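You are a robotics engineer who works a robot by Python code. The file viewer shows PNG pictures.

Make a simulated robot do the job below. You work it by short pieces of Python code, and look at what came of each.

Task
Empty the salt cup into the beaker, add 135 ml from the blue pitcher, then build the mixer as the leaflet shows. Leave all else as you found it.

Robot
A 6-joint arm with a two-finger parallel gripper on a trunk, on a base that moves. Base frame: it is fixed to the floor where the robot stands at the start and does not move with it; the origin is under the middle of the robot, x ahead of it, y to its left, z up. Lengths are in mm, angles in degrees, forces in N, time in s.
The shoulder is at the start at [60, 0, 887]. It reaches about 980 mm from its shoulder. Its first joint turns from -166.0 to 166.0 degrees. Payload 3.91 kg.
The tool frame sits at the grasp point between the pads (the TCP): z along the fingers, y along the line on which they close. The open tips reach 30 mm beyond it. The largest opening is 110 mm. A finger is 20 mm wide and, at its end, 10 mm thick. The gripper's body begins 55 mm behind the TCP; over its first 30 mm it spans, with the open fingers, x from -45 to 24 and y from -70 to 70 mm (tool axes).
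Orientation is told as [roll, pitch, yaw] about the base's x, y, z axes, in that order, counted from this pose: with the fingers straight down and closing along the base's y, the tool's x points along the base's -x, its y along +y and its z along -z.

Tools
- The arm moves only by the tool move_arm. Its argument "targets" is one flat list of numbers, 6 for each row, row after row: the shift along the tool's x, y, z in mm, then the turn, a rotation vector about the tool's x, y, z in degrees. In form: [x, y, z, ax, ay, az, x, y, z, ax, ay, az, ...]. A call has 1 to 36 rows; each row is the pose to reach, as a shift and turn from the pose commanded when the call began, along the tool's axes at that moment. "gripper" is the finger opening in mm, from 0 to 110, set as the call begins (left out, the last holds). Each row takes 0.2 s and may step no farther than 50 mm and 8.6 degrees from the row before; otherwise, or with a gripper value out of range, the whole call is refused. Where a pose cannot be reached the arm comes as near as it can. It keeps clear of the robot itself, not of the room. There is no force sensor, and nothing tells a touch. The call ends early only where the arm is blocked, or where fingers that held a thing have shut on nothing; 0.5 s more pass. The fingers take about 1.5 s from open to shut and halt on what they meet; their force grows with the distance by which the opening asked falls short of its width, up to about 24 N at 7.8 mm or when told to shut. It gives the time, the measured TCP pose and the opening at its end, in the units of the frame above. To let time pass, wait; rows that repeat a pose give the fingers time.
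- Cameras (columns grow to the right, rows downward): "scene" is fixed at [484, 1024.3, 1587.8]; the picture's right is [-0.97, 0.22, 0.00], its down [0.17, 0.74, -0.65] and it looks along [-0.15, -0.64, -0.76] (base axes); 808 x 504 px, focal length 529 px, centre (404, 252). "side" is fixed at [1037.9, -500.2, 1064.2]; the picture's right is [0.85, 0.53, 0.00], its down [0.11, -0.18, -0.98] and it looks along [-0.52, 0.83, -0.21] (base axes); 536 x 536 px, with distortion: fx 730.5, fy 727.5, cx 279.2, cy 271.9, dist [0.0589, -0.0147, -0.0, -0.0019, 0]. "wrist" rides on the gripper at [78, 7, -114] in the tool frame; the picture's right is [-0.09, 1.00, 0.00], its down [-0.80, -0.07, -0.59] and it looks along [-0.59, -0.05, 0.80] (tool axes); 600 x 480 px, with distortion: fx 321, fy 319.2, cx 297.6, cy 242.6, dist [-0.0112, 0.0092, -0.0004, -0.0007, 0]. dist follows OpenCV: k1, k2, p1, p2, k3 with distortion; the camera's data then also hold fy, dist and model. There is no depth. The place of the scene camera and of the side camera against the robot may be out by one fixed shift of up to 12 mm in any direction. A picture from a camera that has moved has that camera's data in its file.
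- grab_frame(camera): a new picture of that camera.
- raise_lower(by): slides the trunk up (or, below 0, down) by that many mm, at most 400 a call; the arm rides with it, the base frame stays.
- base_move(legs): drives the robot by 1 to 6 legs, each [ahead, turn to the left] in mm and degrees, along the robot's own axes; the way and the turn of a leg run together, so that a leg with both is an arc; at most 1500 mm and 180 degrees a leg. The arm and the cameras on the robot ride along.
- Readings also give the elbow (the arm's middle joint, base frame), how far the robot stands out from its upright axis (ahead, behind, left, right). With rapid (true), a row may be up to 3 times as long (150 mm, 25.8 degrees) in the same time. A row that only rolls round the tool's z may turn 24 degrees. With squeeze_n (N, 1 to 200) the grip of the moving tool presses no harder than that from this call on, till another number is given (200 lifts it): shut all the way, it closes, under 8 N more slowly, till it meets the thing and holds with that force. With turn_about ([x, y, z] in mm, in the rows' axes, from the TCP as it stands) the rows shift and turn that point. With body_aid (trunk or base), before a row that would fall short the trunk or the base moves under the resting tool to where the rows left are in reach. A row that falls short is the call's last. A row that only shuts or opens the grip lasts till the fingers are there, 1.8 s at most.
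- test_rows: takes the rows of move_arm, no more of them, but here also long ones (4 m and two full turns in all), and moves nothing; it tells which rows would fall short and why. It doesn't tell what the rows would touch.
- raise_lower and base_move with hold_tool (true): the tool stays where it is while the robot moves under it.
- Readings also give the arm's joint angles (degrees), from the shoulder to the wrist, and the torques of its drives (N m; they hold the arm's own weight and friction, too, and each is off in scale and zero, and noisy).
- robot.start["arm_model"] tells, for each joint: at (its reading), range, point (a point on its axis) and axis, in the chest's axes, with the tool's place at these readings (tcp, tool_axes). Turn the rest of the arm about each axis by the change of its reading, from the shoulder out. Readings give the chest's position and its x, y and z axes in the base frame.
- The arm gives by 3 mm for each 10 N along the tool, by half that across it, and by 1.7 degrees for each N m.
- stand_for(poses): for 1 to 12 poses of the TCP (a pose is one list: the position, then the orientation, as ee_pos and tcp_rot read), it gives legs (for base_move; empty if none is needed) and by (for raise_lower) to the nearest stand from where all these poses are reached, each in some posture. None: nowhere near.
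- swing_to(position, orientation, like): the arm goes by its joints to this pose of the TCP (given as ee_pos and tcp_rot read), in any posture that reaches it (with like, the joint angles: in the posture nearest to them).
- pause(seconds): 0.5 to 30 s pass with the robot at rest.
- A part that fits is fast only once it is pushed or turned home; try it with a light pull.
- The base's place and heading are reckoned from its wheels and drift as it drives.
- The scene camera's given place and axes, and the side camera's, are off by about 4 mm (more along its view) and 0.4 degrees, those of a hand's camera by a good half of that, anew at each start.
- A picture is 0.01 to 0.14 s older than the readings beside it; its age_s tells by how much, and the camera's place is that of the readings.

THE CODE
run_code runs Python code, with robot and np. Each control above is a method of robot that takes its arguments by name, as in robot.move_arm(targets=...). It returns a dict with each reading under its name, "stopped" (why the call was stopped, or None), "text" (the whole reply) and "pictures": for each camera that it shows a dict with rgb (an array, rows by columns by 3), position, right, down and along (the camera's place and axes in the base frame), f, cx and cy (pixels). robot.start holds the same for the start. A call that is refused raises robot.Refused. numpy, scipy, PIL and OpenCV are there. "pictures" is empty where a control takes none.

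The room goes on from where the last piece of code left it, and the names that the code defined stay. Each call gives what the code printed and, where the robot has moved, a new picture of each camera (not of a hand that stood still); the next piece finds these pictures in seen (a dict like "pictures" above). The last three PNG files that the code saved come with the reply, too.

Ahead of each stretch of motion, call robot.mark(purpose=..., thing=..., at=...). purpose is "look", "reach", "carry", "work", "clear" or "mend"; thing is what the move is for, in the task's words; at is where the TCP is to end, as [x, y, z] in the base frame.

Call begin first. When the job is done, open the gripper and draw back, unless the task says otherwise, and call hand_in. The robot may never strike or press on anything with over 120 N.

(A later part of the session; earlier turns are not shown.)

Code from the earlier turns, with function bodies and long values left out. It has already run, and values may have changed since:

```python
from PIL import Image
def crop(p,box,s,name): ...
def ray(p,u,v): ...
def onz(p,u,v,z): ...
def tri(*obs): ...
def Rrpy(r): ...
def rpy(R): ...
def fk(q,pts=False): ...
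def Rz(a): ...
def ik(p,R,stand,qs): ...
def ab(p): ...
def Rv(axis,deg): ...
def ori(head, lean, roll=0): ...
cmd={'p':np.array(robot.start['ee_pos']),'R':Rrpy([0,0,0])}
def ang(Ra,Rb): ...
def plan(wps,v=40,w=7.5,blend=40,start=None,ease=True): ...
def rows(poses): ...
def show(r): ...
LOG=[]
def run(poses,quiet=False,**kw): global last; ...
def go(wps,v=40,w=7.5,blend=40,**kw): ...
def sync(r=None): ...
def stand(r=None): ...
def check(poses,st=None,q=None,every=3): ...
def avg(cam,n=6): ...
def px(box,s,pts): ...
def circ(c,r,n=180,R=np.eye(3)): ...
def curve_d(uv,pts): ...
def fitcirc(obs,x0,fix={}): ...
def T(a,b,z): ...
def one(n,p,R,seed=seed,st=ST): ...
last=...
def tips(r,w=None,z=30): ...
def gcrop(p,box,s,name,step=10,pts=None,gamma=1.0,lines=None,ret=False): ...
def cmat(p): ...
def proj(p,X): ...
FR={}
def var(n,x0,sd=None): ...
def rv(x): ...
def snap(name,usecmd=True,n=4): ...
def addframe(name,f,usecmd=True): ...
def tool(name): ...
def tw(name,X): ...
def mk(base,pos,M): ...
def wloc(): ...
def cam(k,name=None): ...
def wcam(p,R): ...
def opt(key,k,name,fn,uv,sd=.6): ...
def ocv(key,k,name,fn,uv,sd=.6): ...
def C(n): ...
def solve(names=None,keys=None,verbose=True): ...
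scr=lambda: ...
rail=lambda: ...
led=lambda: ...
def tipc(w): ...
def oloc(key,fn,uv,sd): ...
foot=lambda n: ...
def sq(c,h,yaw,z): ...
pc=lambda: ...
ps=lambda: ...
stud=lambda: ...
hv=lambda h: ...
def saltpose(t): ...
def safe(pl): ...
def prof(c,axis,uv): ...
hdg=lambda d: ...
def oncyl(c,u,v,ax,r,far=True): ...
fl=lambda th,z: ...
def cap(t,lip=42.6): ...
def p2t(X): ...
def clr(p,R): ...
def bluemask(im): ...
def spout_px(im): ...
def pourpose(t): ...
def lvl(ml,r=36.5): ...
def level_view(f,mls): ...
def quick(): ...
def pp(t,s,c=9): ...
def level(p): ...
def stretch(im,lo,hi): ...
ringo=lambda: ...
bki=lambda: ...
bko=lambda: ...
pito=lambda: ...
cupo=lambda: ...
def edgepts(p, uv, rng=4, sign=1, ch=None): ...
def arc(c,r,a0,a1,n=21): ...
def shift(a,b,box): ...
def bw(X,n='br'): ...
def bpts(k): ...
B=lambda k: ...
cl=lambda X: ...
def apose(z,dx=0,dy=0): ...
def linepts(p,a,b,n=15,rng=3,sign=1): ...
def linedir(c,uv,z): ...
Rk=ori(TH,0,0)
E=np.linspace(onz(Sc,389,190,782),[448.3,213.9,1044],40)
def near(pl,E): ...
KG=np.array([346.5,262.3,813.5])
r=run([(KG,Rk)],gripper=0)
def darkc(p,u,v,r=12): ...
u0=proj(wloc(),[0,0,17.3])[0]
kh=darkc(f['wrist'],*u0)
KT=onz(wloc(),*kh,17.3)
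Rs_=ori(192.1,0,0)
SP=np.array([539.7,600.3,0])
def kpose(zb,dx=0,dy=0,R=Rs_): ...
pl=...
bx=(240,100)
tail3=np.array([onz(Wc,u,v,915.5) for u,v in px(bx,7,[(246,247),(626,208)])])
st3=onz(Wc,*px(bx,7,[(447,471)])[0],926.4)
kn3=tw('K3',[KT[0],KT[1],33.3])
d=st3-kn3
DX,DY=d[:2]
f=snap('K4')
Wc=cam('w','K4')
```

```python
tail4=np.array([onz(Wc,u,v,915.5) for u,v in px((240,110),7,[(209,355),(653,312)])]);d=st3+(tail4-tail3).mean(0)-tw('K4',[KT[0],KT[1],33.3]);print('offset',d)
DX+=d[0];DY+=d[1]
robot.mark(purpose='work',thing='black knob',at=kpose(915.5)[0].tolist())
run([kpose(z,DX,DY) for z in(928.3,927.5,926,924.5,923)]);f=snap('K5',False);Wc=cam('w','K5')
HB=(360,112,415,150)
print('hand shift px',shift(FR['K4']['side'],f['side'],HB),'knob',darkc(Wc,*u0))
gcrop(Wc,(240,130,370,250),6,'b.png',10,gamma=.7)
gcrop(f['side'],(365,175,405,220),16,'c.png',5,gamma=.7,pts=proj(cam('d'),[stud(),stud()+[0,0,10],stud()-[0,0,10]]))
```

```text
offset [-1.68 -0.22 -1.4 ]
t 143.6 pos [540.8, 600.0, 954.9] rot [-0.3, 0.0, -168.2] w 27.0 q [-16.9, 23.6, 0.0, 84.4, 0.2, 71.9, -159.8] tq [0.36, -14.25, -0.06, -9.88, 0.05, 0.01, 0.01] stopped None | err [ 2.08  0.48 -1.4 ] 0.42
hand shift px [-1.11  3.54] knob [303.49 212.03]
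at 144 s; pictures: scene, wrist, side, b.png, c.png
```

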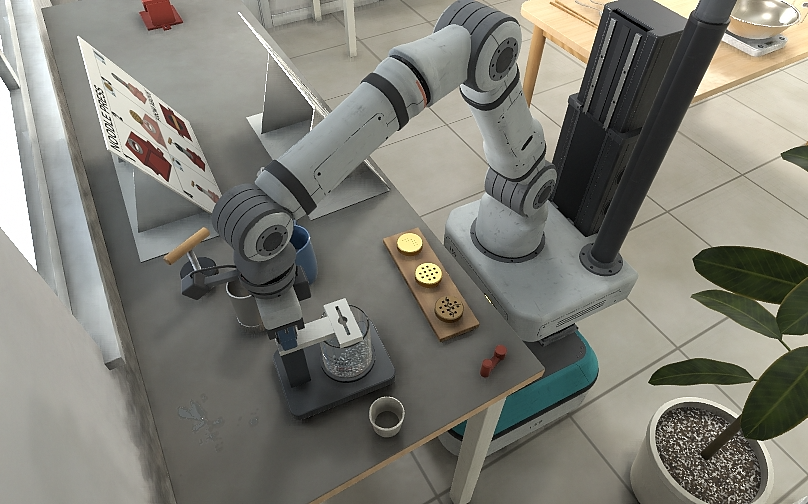

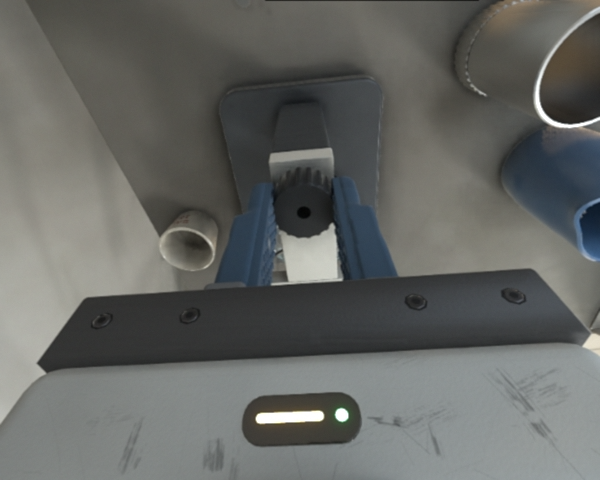

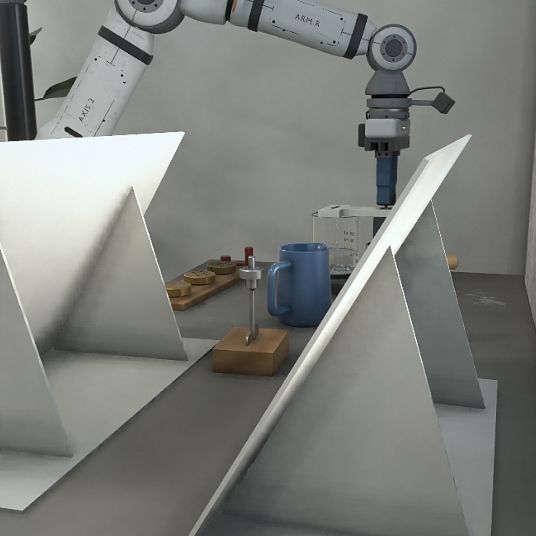

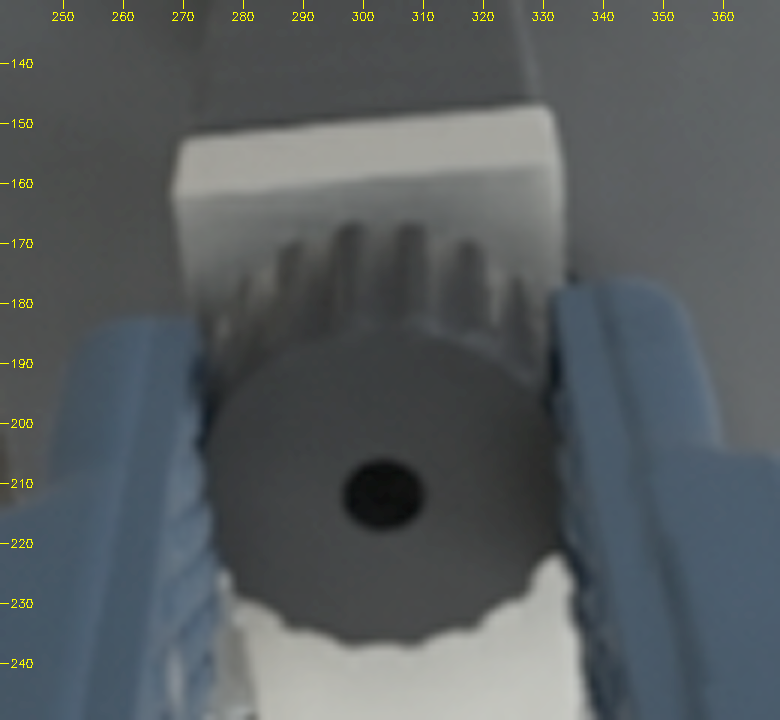

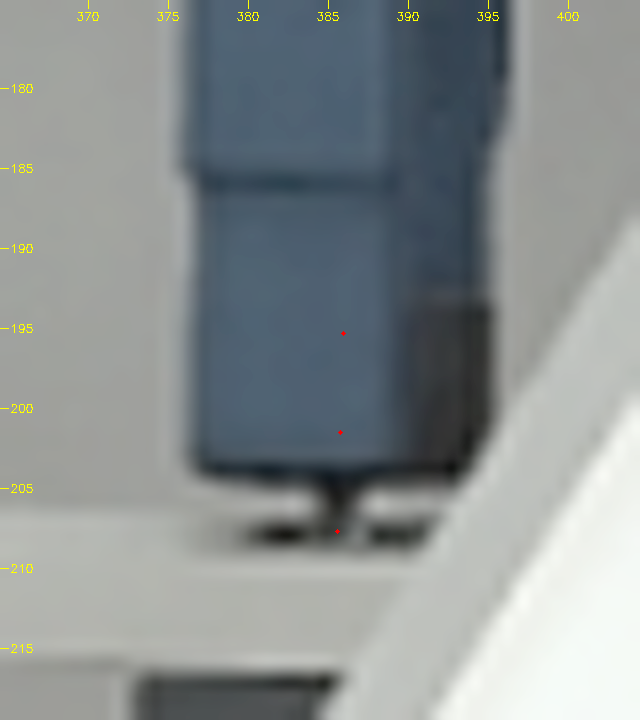

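```python
run([kpose(z,DX,DY) for z in(920.5,918,916,914.5,913.5)]);f=snap('K6',False);Wc=cam('w','K6')
def kz(f): return 927.8-1.6*shift(FR['K4']['side'],f['side'],HB)[1]
print('knob underside z',kz(f),'knob',darkc(Wc,*u0))
gcrop(Wc,(240,130,370,250),6,'b.png',10,gamma=.6)
gcrop(f['side'],(365,175,405,220),16,'c.png',5,gamma=.7)
```

```text
t 144.8 pos [540.2, 598.9, 953.4] rot [-0.1, 0.3, -167.8] w 27.0 q [-17.0, 23.7, 0.0, 84.7, 0.1, 71.4, -160.2] tq [0.45, -8.3, -0.05, -3.53, 0.16, -0.04, 0.01] stopped None | err [ 1.48 -0.62  6.6 ] 0.33
knob underside z 919.5223999023438 knob [303.45 211.96]
at 145 s; pictures: scene, wrist, side, b.png, c.png
```

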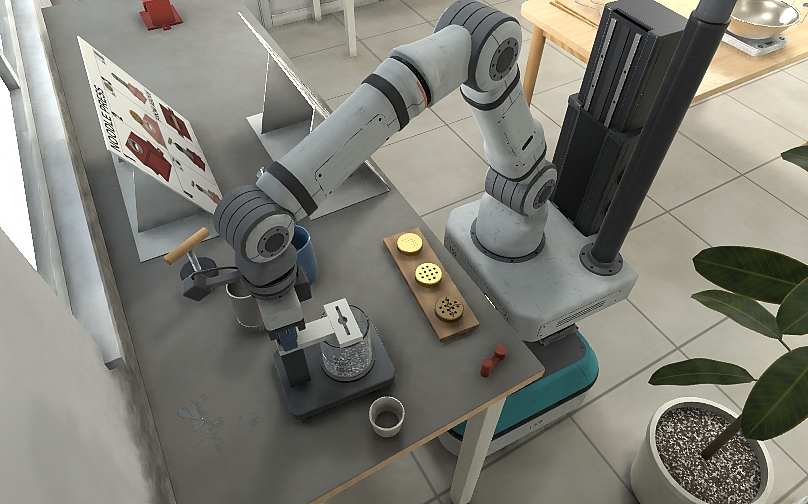

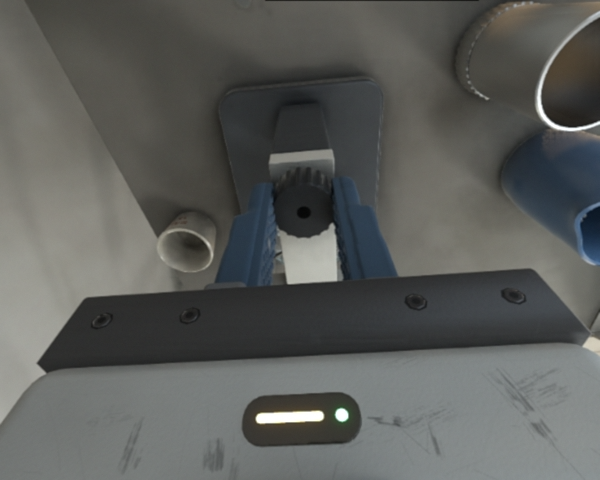

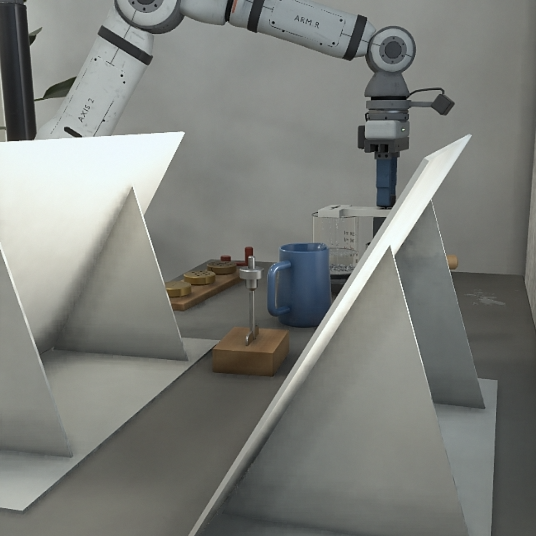

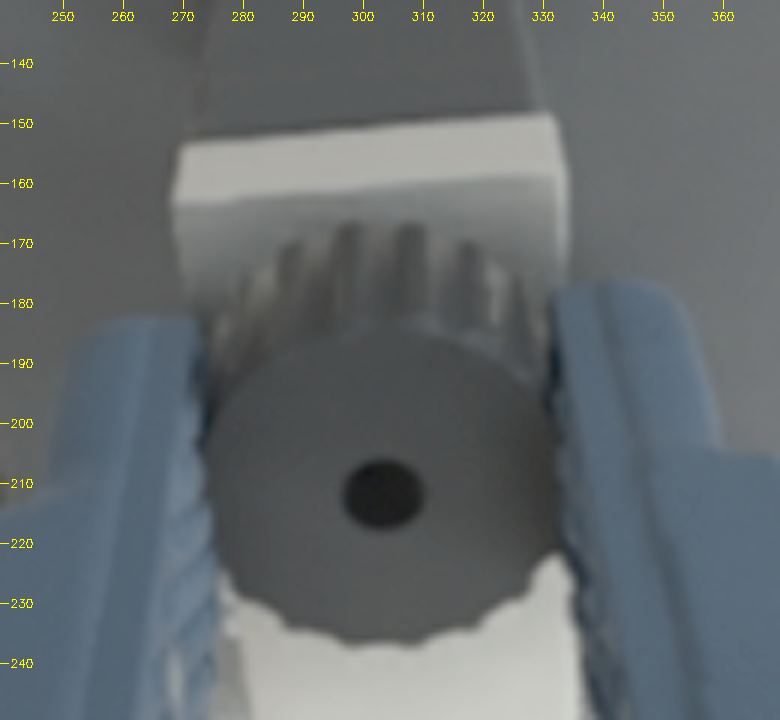

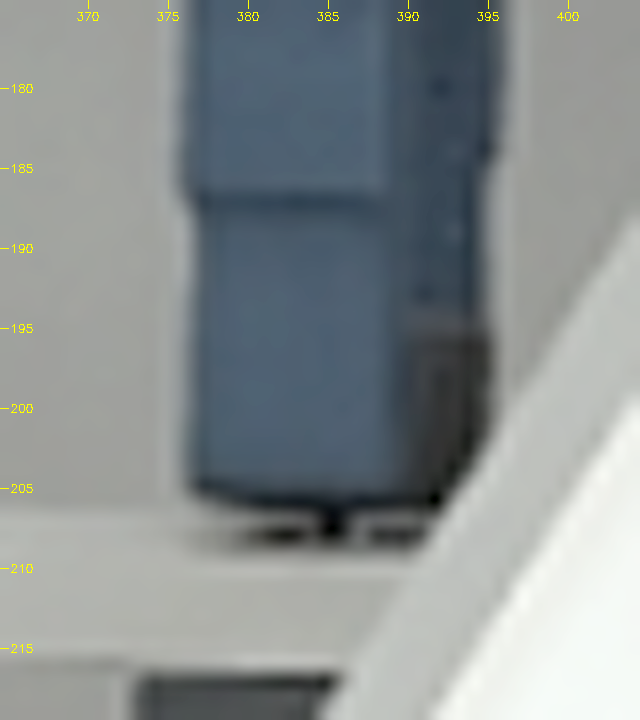

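```python
def roll(deg,step=20,about=None,**kw):
    global last
    about=np.array([KT[0],KT[1],33.3]) if about is None else np.array(about,float)
    n=int(np.ceil(abs(deg)/step));t=[]
    for k in range(1,n+1): t+=[0,0,0,0,0,float(deg*k/n)]
    r=robot.move_arm(targets=t,turn_about=[float(x) for x in about],**kw);last=r
    c=cmd['p']+cmd['R']@about;cmd['R']=cmd['R']@Rz(deg);cmd['p']=c-cmd['R']@about;LOG.append((r,cmd['p'].copy(),cmd['R'].copy()))
    if r['stopped']: print(r['text'])
    show(r);return r
WB=(368,22,418,66)
def kz(f): return 927.8-1.575*shift(FR['K4']['side'],f['side'],WB)[1]
def basemove(f): return shift(FR['K3']['scene'],f['scene'],(280,400,312,424)),shift(FR['K3']['scene'],f['scene'],(378,362,400,390))
print(kz(FR['K6']))
run([kpose(917.3,DX,DY)]);print(kz({'side':avg('side',1)}))
roll(90,15);f=snap('K7',False);print('knob underside z',kz(f),'knob',darkc(f['wrist'],*u0),'base',basemove(f))
gcrop(f['wrist'],(240,130,370,250),6,'b.png',10,gamma=.6)
gcrop(f['side'],(365,175,405,220),16,'c.png',5,gamma=.7)
```

```text
919.046491575241
t 145.8 pos [540.3, 598.9, 953.4] rot [-0.1, 0.2, -167.8] w 27.0 q [-17.0, 23.6, 0.0, 84.7, 0.1, 71.4, -160.2] tq [0.13, -12.2, 0.19, -7.57, 0.02, 0.13, 0.02] stopped None | err [ 1.58 -0.62  2.8 ] 0.25
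919.0507753849029
t 147.5 pos [540.3, 599.1, 953.2] rot [-0.2, -0.1, 102.2] w 27.0 q [-17.0, 23.6, 0.0, 84.8, -0.1, 71.4, -70.1] tq [1.71, -11.49, 0.3, -5.22, -0.25, 1.16, 0.03] stopped None | err [2.13 0.37 2.6 ] 0.24
knob underside z 918.8115729808807 knob [303.26 212.07] base (array([-0.22, -0.15]), array([-0.03, -0.04]))
at 147 s; pictures: scene, wrist, side, b.png, c.png
```

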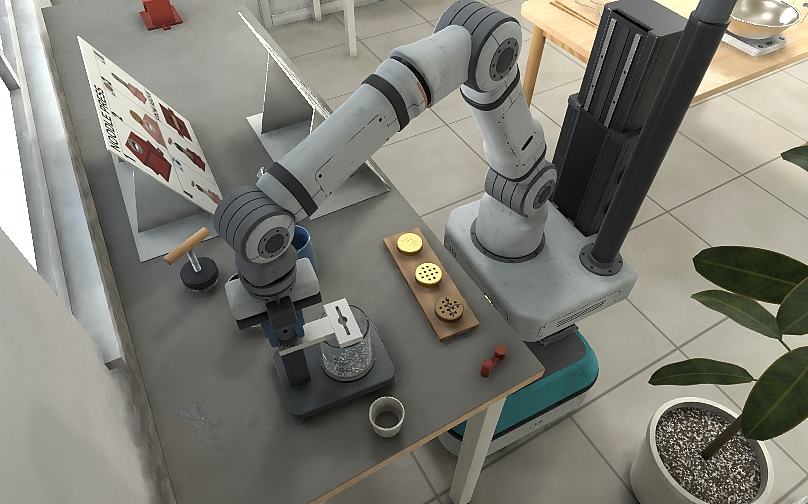

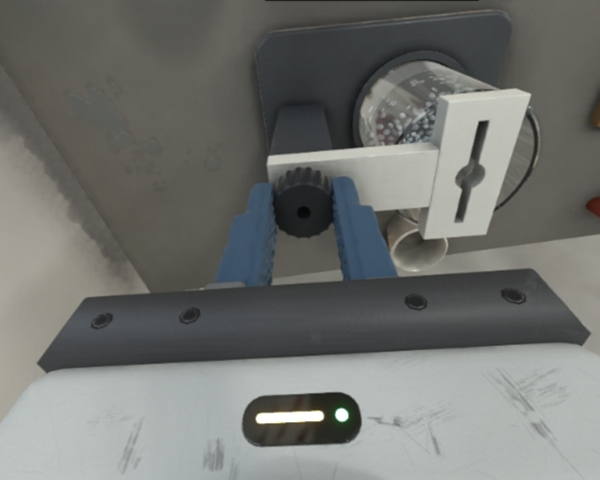

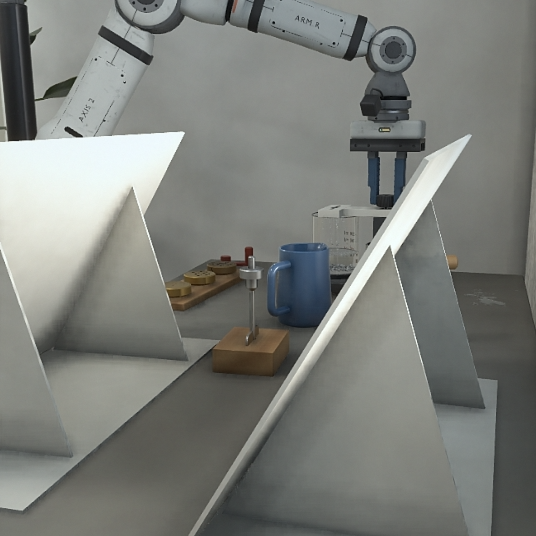

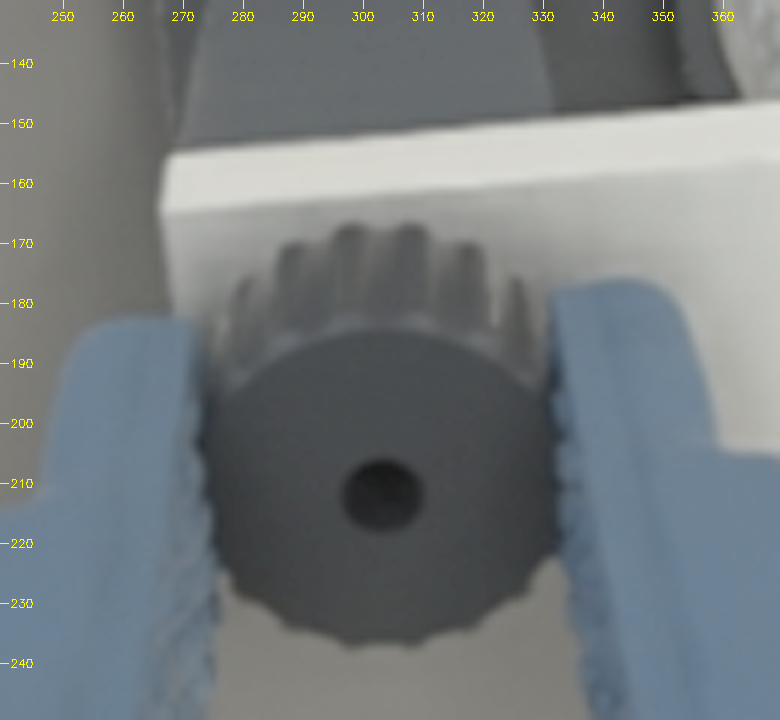

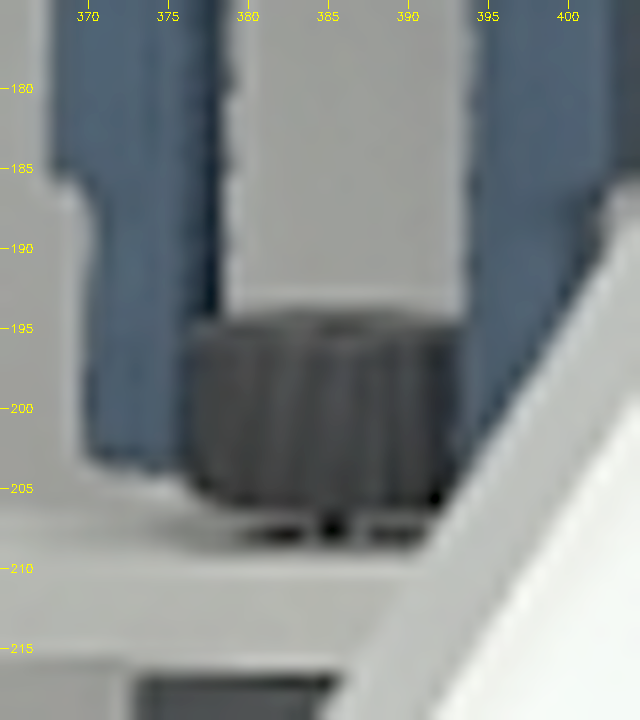

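```python
KXY=[538.85,599.65];Z0=[0,0,0]
def stat(tag=''):
    f={c:avg(c,1) for c in('side','scene','wrist')};bm=basemove(f);z=kz(f)
    print(tag,'z %.2f'%z,'base',*bm,'ribs',shift(FR['K7']['wrist'],f['wrist'],(283,163,323,186)) if last['width']<30 else '');return z,max(abs(np.r_[bm])),f
run([(np.array([*KXY,cmd['p'][2]-.3]),cmd['R']@Rz(8))])
roll(228,23,Z0);z1,b,f=stat('stroke 1')
def stroke(sq=8,deg=332):
    run([(np.array([*KXY,949.8]),cmd['R'])],gripper=38,quiet=True)
    roll(-332,23.8,Z0)
    run([(cmd['p'],cmd['R'])],gripper=0,squeeze_n=sq)
    roll(deg,23.8,Z0)
if z1<918.5 and b<1:
    stroke();z2,b,f=stat('stroke 2')
gcrop(f['wrist'],(240,130,370,250),6,'b.png',10,gamma=.6)
gcrop(f['side'],(365,175,405,220),16,'c.png',5,gamma=.7)
```

```text
t 148.0 pos [540.3, 599.2, 953.1] rot [-0.3, 0.1, 94.5] w 27.0 q [-17.1, 23.6, 0.0, 84.8, -0.2, 71.4, -62.3] tq [0.58, -12.27, 0.0, -5.36, 0.08, 0.44, -0.01] stopped None | err [ 1.45 -0.45  2.8 ] 0.51
t 150.4 pos [539.1, 598.7, 951.5] rot [-0.1, 0.1, -133.8] w 27.0 q [-17.0, 23.8, 0.0, 84.6, 0.1, 71.6, 165.9] tq [-0.46, -13.04, 0.05, -7.15, 0.5, 0.3, 0.04] stopped None | err [ 0.25 -0.95  1.2 ] 0.17
stroke 1 z 917.99 base [-0.28 -0.16] [ 0.02 -0.03] ribs [-0.68 -0.44]
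t 154.4 pos [539.5, 599.2, 948.7] rot [0.0, -0.2, -161.5] w 38.0 q [-17.0, 23.9, 0.0, 84.9, 0.0, 71.3, -166.5] tq [0.85, -14.53, -0.04, -9.44, 0.06, 0.02, 0.03] stopped None | err [ 0.65 -0.45 -1.1 ] 0.45
t 155.5 pos [539.8, 599.3, 949.1] rot [0.0, -0.2, -161.9] w 29.2 q [-17.0, 24.0, 0.0, 84.8, 0.0, 71.4, -166.1] tq [-0.01, -13.87, 0.19, -9.55, 0.01, -0.07, 0.09] stopped None | err [ 0.95 -0.35 -0.7 ] 0.2
t 159.2 pos [539.9, 599.4, 948.2] rot [0.1, -0.2, -133.9] w 29.2 q [-17.0, 24.0, 0.0, 84.8, 0.0, 71.4, 166.0] tq [-0.64, -16.64, 0.21, -11.49, 0.48, 0.08, 0.07] stopped None | err [ 1.05 -0.25 -1.6 ] 0.22
stroke 2 z 913.79 base [-0.24 -0.19] [ 0.03 -0.05] ribs [-3.41  1.91]
at 159 s; pictures: scene, wrist, side, b.png, c.png
```

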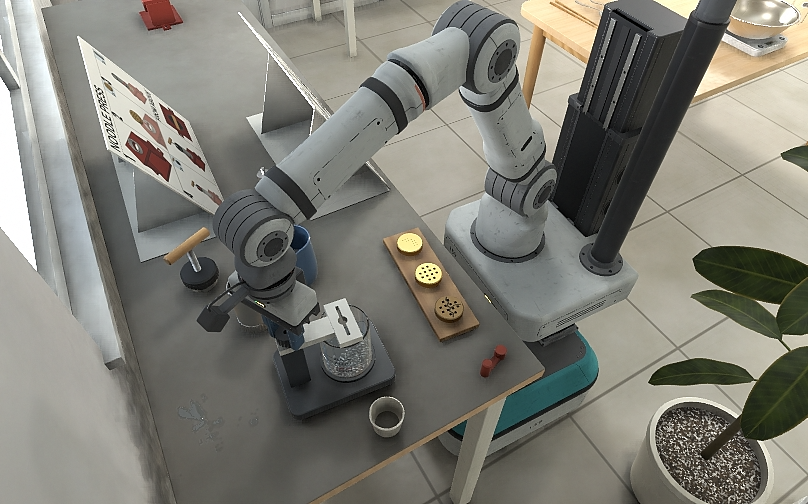

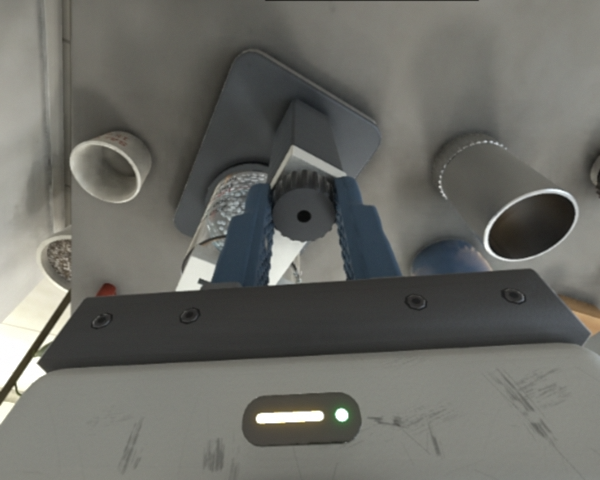

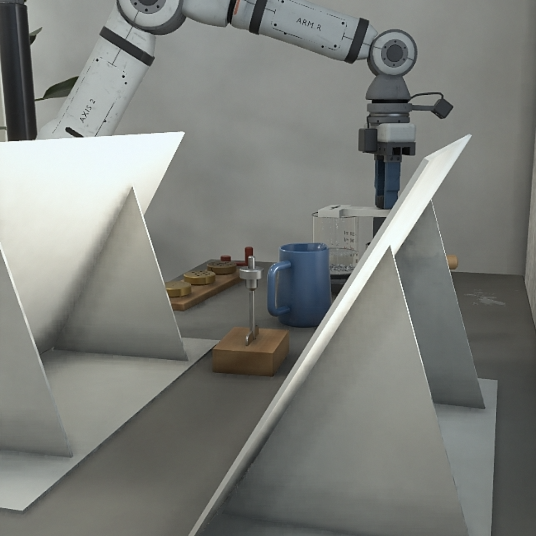

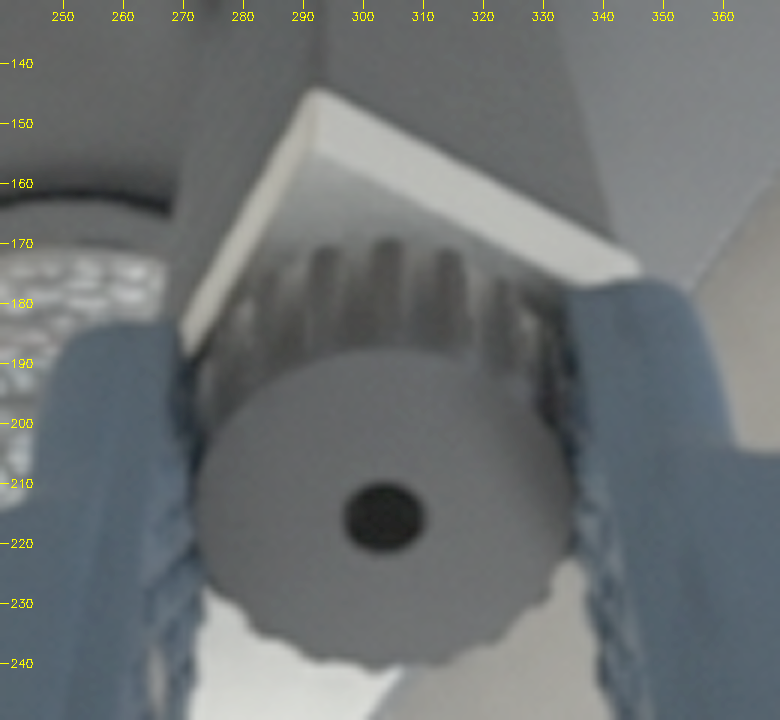

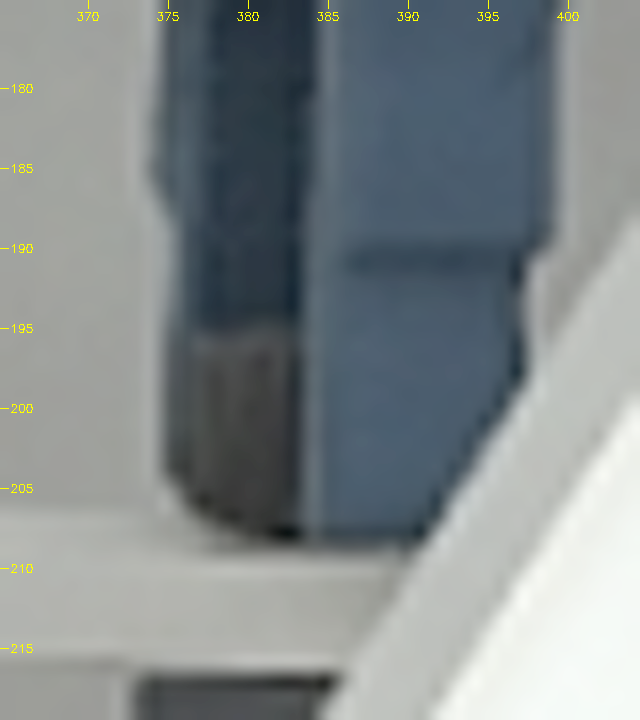

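```python
def stroke(sq=8):
    run([(np.array([*KXY,949.8]),cmd['R'])],gripper=38,quiet=True)
    roll(-332,23.8,Z0)
    run([(cmd['p'],cmd['R'])],gripper=0,squeeze_n=sq);za,_,fa=stat('before')
    r=roll(332,23.8,Z0);zb,b,fb=stat('after')
    print('advance %.2f'%(za-zb),'slip',shift(fa['wrist'],fb['wrist'],(283,166,323,188)),'hole',darkc(fa['wrist'],303,214),darkc(fb['wrist'],303,214))
    return za-zb>.7 and abs(r['joint torques'][6])<.15 and b<1 and not r['stopped'],fa,fb
for i in range(2):
    ok,fa,fb=stroke()
    if not ok: break
Image.fromarray(np.hstack([gcrop(x['wrist'],(250,130,360,250),6,None,10,gamma=.6,ret=True) for x in(fa,fb)])).save('b.png')
Image.fromarray(np.hstack([gcrop(x['side'],(365,180,405,220),16,None,5,gamma=.7,ret=True) for x in(fa,fb)])).save('c.png')
```

```text
t 163.7 pos [539.9, 600.1, 948.7] rot [0.1, 0.1, -161.8] w 38.6 q [-17.1, 23.8, 0.0, 85.0, -0.1, 71.2, -166.2] tq [0.11, -14.74, 0.03, -9.04, 0.05, -0.07, 0.01] stopped None | err [ 1.05  0.45 -1.1 ] 0.17
t 165.2 pos [540.5, 600.4, 947.5] rot [0.1, -0.1, -162.1] w 29.0 q [-17.0, 23.9, 0.0, 85.0, -0.1, 71.2, -165.9] tq [0.49, -15.34, 0.0, -10.86, 0.02, -0.27, 0.06] stopped None | err [ 1.65  0.75 -2.3 ] 0.24
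before z 913.89 base [-0.28 -0.14] [ 0.02 -0.01] ribs [1.72 2.33]
t 168.4 pos [541.9, 599.3, 947.2] rot [0.1, -0.3, -134.0] w 29.0 q [-17.1, 24.0, 0.0, 85.0, -0.1, 71.3, 166.2] tq [0.51, -16.65, 0.43, -13.0, 0.07, -0.29, -0.06] stopped None | err [ 3.05 -0.35 -2.6 ] 0.33
after z 913.26 base [-0.3  -0.17] [-0.02 -0.03] ribs [1.33 1.37]
advance 0.62 slip [-0.41 -0.18] hole [303.62 215.01] [303.43 215.11]
at 168 s; pictures: scene, wrist, side, b.png, c.png
```

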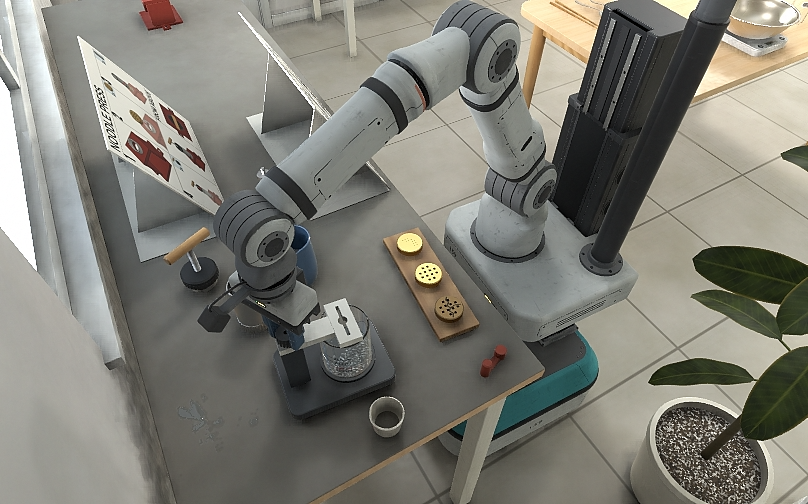

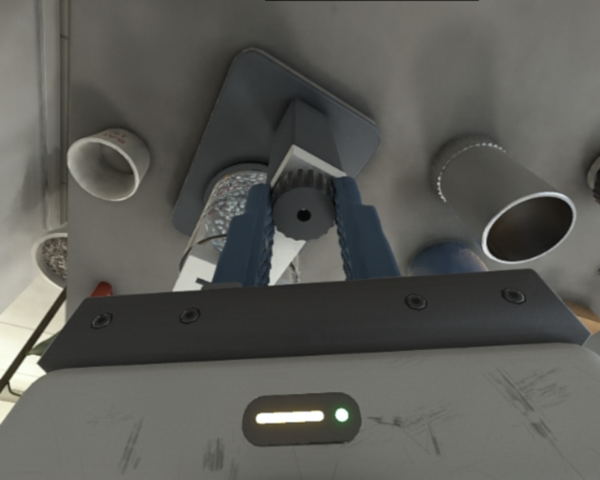

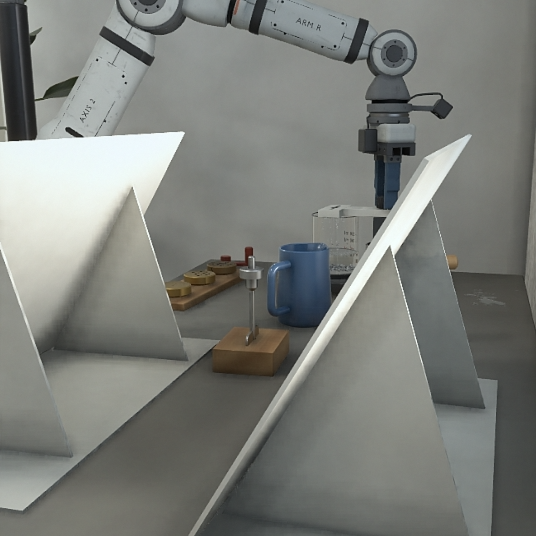

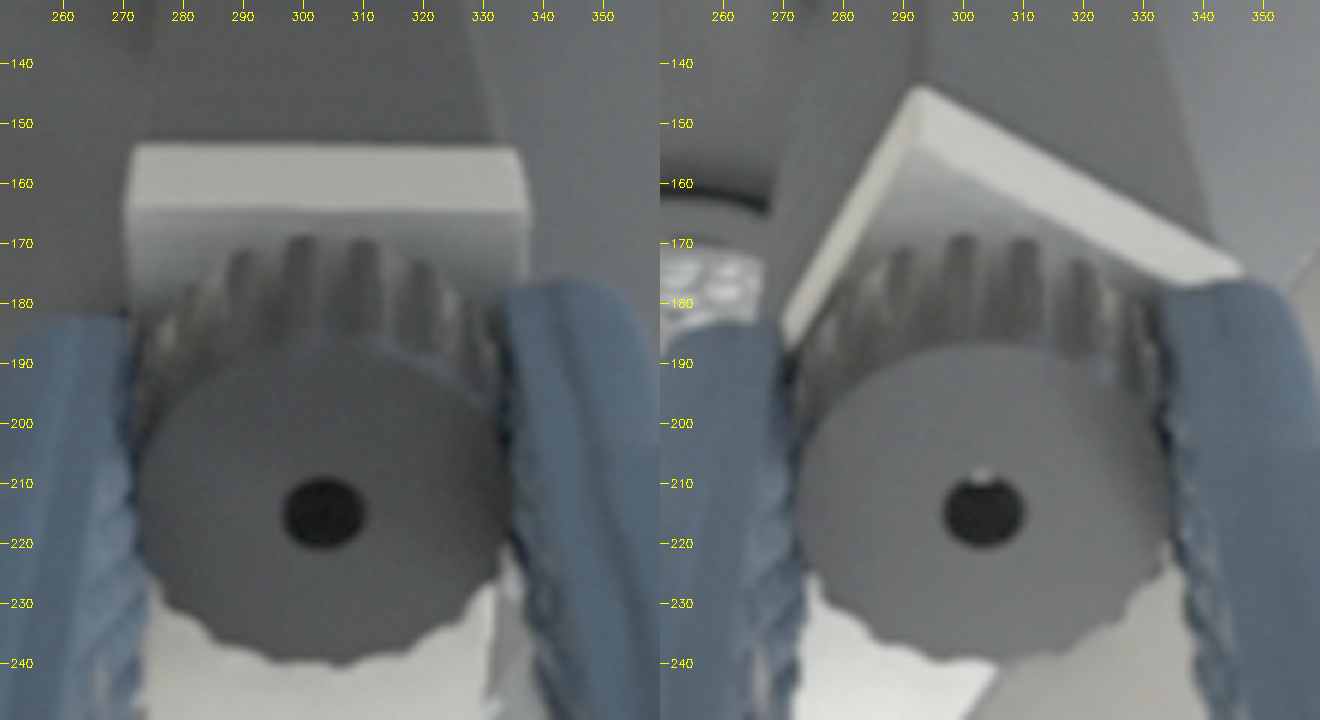

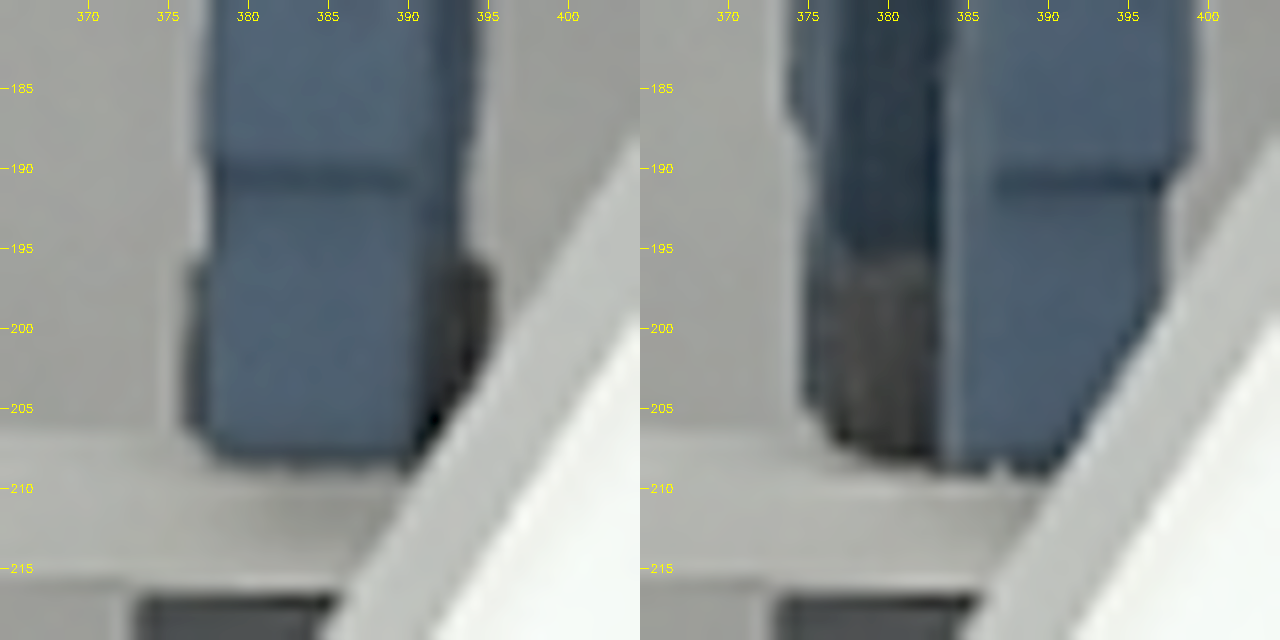

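```python
def stroke(sq=8):
    run([(np.array([*KXY,950.5]),cmd['R'])],gripper=38,quiet=True)
    roll(-332,23.8,Z0)
    run([(cmd['p'],cmd['R'])],gripper=0,squeeze_n=sq);za,_,fa=stat('before')
    r=roll(332,23.8,Z0);zb,b,fb=stat('after')
    print('advance %.2f'%(za-zb),'slip',shift(fa['wrist'],fb['wrist'],(283,166,323,188)),'hole',darkc(fa['wrist'],303,214),darkc(fb['wrist'],303,214))
    Image.fromarray(np.hstack([gcrop(x['wrist'],(250,130,360,250),6,None,10,gamma=.6,ret=True) for x in(fa,fb)])).save('b.png')
    Image.fromarray(np.hstack([gcrop(x['side'],(365,180,405,220),16,None,5,gamma=.7,ret=True) for x in(fa,fb)])).save('c.png')
    return fa,fb
fa,fb=stroke()
```

```text
t 173.1 pos [539.6, 600.1, 949.7] rot [0.1, -0.1, -161.5] w 37.9 q [-17.1, 23.8, 0.0, 84.8, 0.0, 71.5, -166.3] tq [-0.2, -14.45, 0.12, -9.66, -0.05, 0.11, 0.02] stopped None | err [ 0.75  0.45 -0.8 ] 0.42
t 174.3 pos [540.6, 599.9, 950.1] rot [0.1, -0.1, -162.0] w 28.2 q [-17.1, 23.8, 0.0, 84.9, -0.1, 71.4, -165.9] tq [-0.38, -14.47, 0.14, -10.16, 0.52, 0.37, 0.05] stopped None | err [ 1.75  0.25 -0.4 ] 0.17
before z 915.42 base [-0.26 -0.15] [ 0.02 -0.05] ribs [-1.69  0.53]
t 177.6 pos [539.0, 599.5, 949.3] rot [0.1, -0.3, -134.4] w 27.2 q [-17.1, 23.8, 0.0, 85.0, -0.2, 71.4, 166.5] tq [-0.47, -15.03, 0.14, -11.96, 0.58, -0.45, 0.0] stopped None | err [ 0.15 -0.15 -1.2 ] 0.59
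after z 914.63 base [-0.26 -0.14] [-0.02 -0.  ] ribs [-4.11 -2.36]
advance 0.79 slip [-3.18 -2.7 ] hole [303.72 212.23] [303.27 210.84]
at 178 s; pictures: scene, wrist, side, b.png, c.png
```

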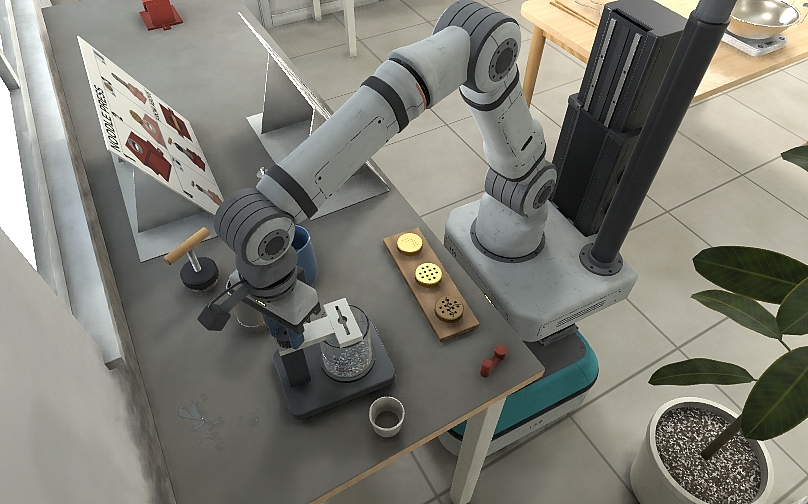

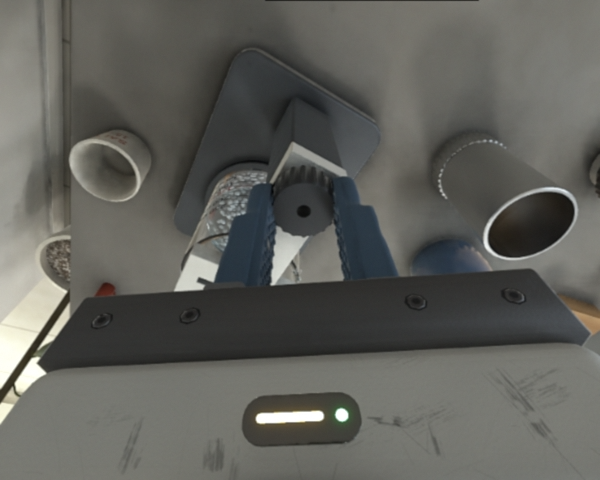

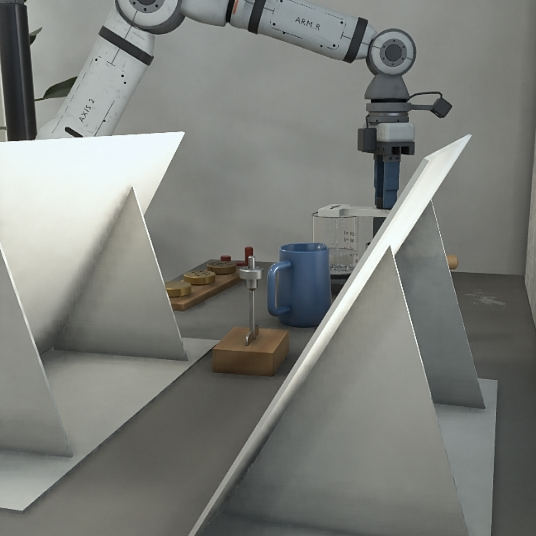

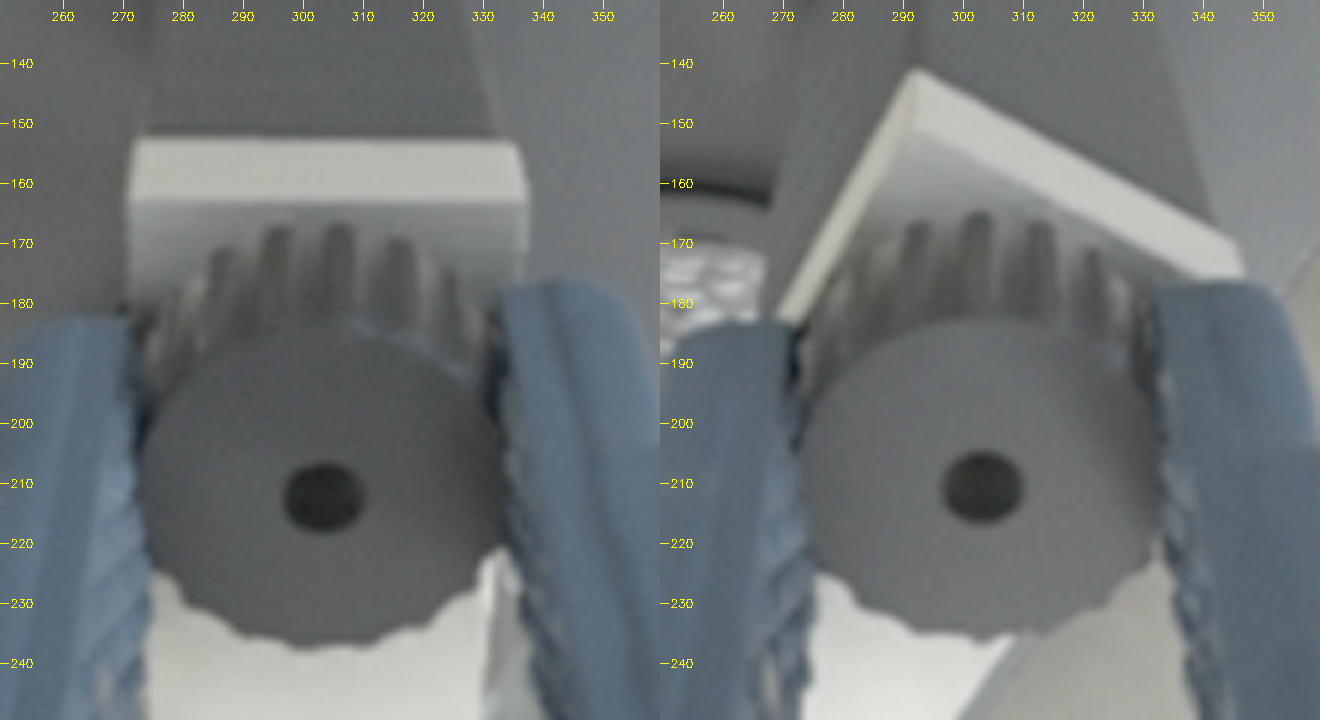

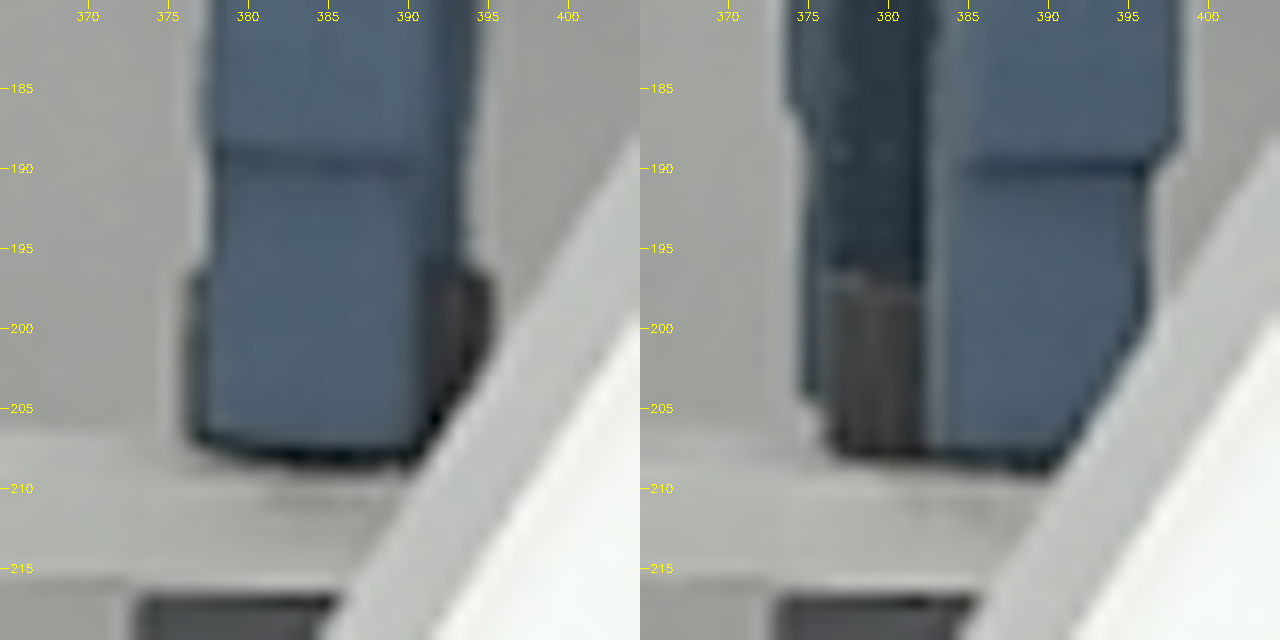

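```python
f=snap('K8',False)
for nm,x in(('K7',FR['K7']),('before',fa),('after',f)):
    print(nm,'head scene',shift(FR['K3']['scene'],x['scene'],(337,303,362,345)),'head side',shift(FR['K3']['side'],x['side'],(316,203,345,214)),'beaker',shift(FR['K3']['side'],x['side'],(308,215,316,240)),'post',shift(FR['K3']['side'],x['side'],(368,214,380,228)))
Image.fromarray(np.vstack([gcrop(x['side'],(305,190,405,225),12,None,10,gamma=.8,ret=True) for x in(FR['K3'],fa,f)])).save('a.png')
Image.fromarray(np.hstack([gcrop(x['scene'],(300,290,380,390),6,None,10,gamma=.8,ret=True) for x in(FR['K3'],fa,f)])).save('b.png')
```

```text
K7 head scene [-0.06  0.03] head side [-0.03  0.02] beaker [ 0.01 -0.02] post [-0.06  0.05]
before head scene [-0.03  0.01] head side [ 0.   -0.01] beaker [ 0.   -0.05] post [ 0.03 -0.03]
after head scene [-0.13 -0.28] head side [-0.02 -0.5 ] beaker [0.02 0.01] post [-0.    0.08]
at 178 s; pictures: a.png, b.png
```

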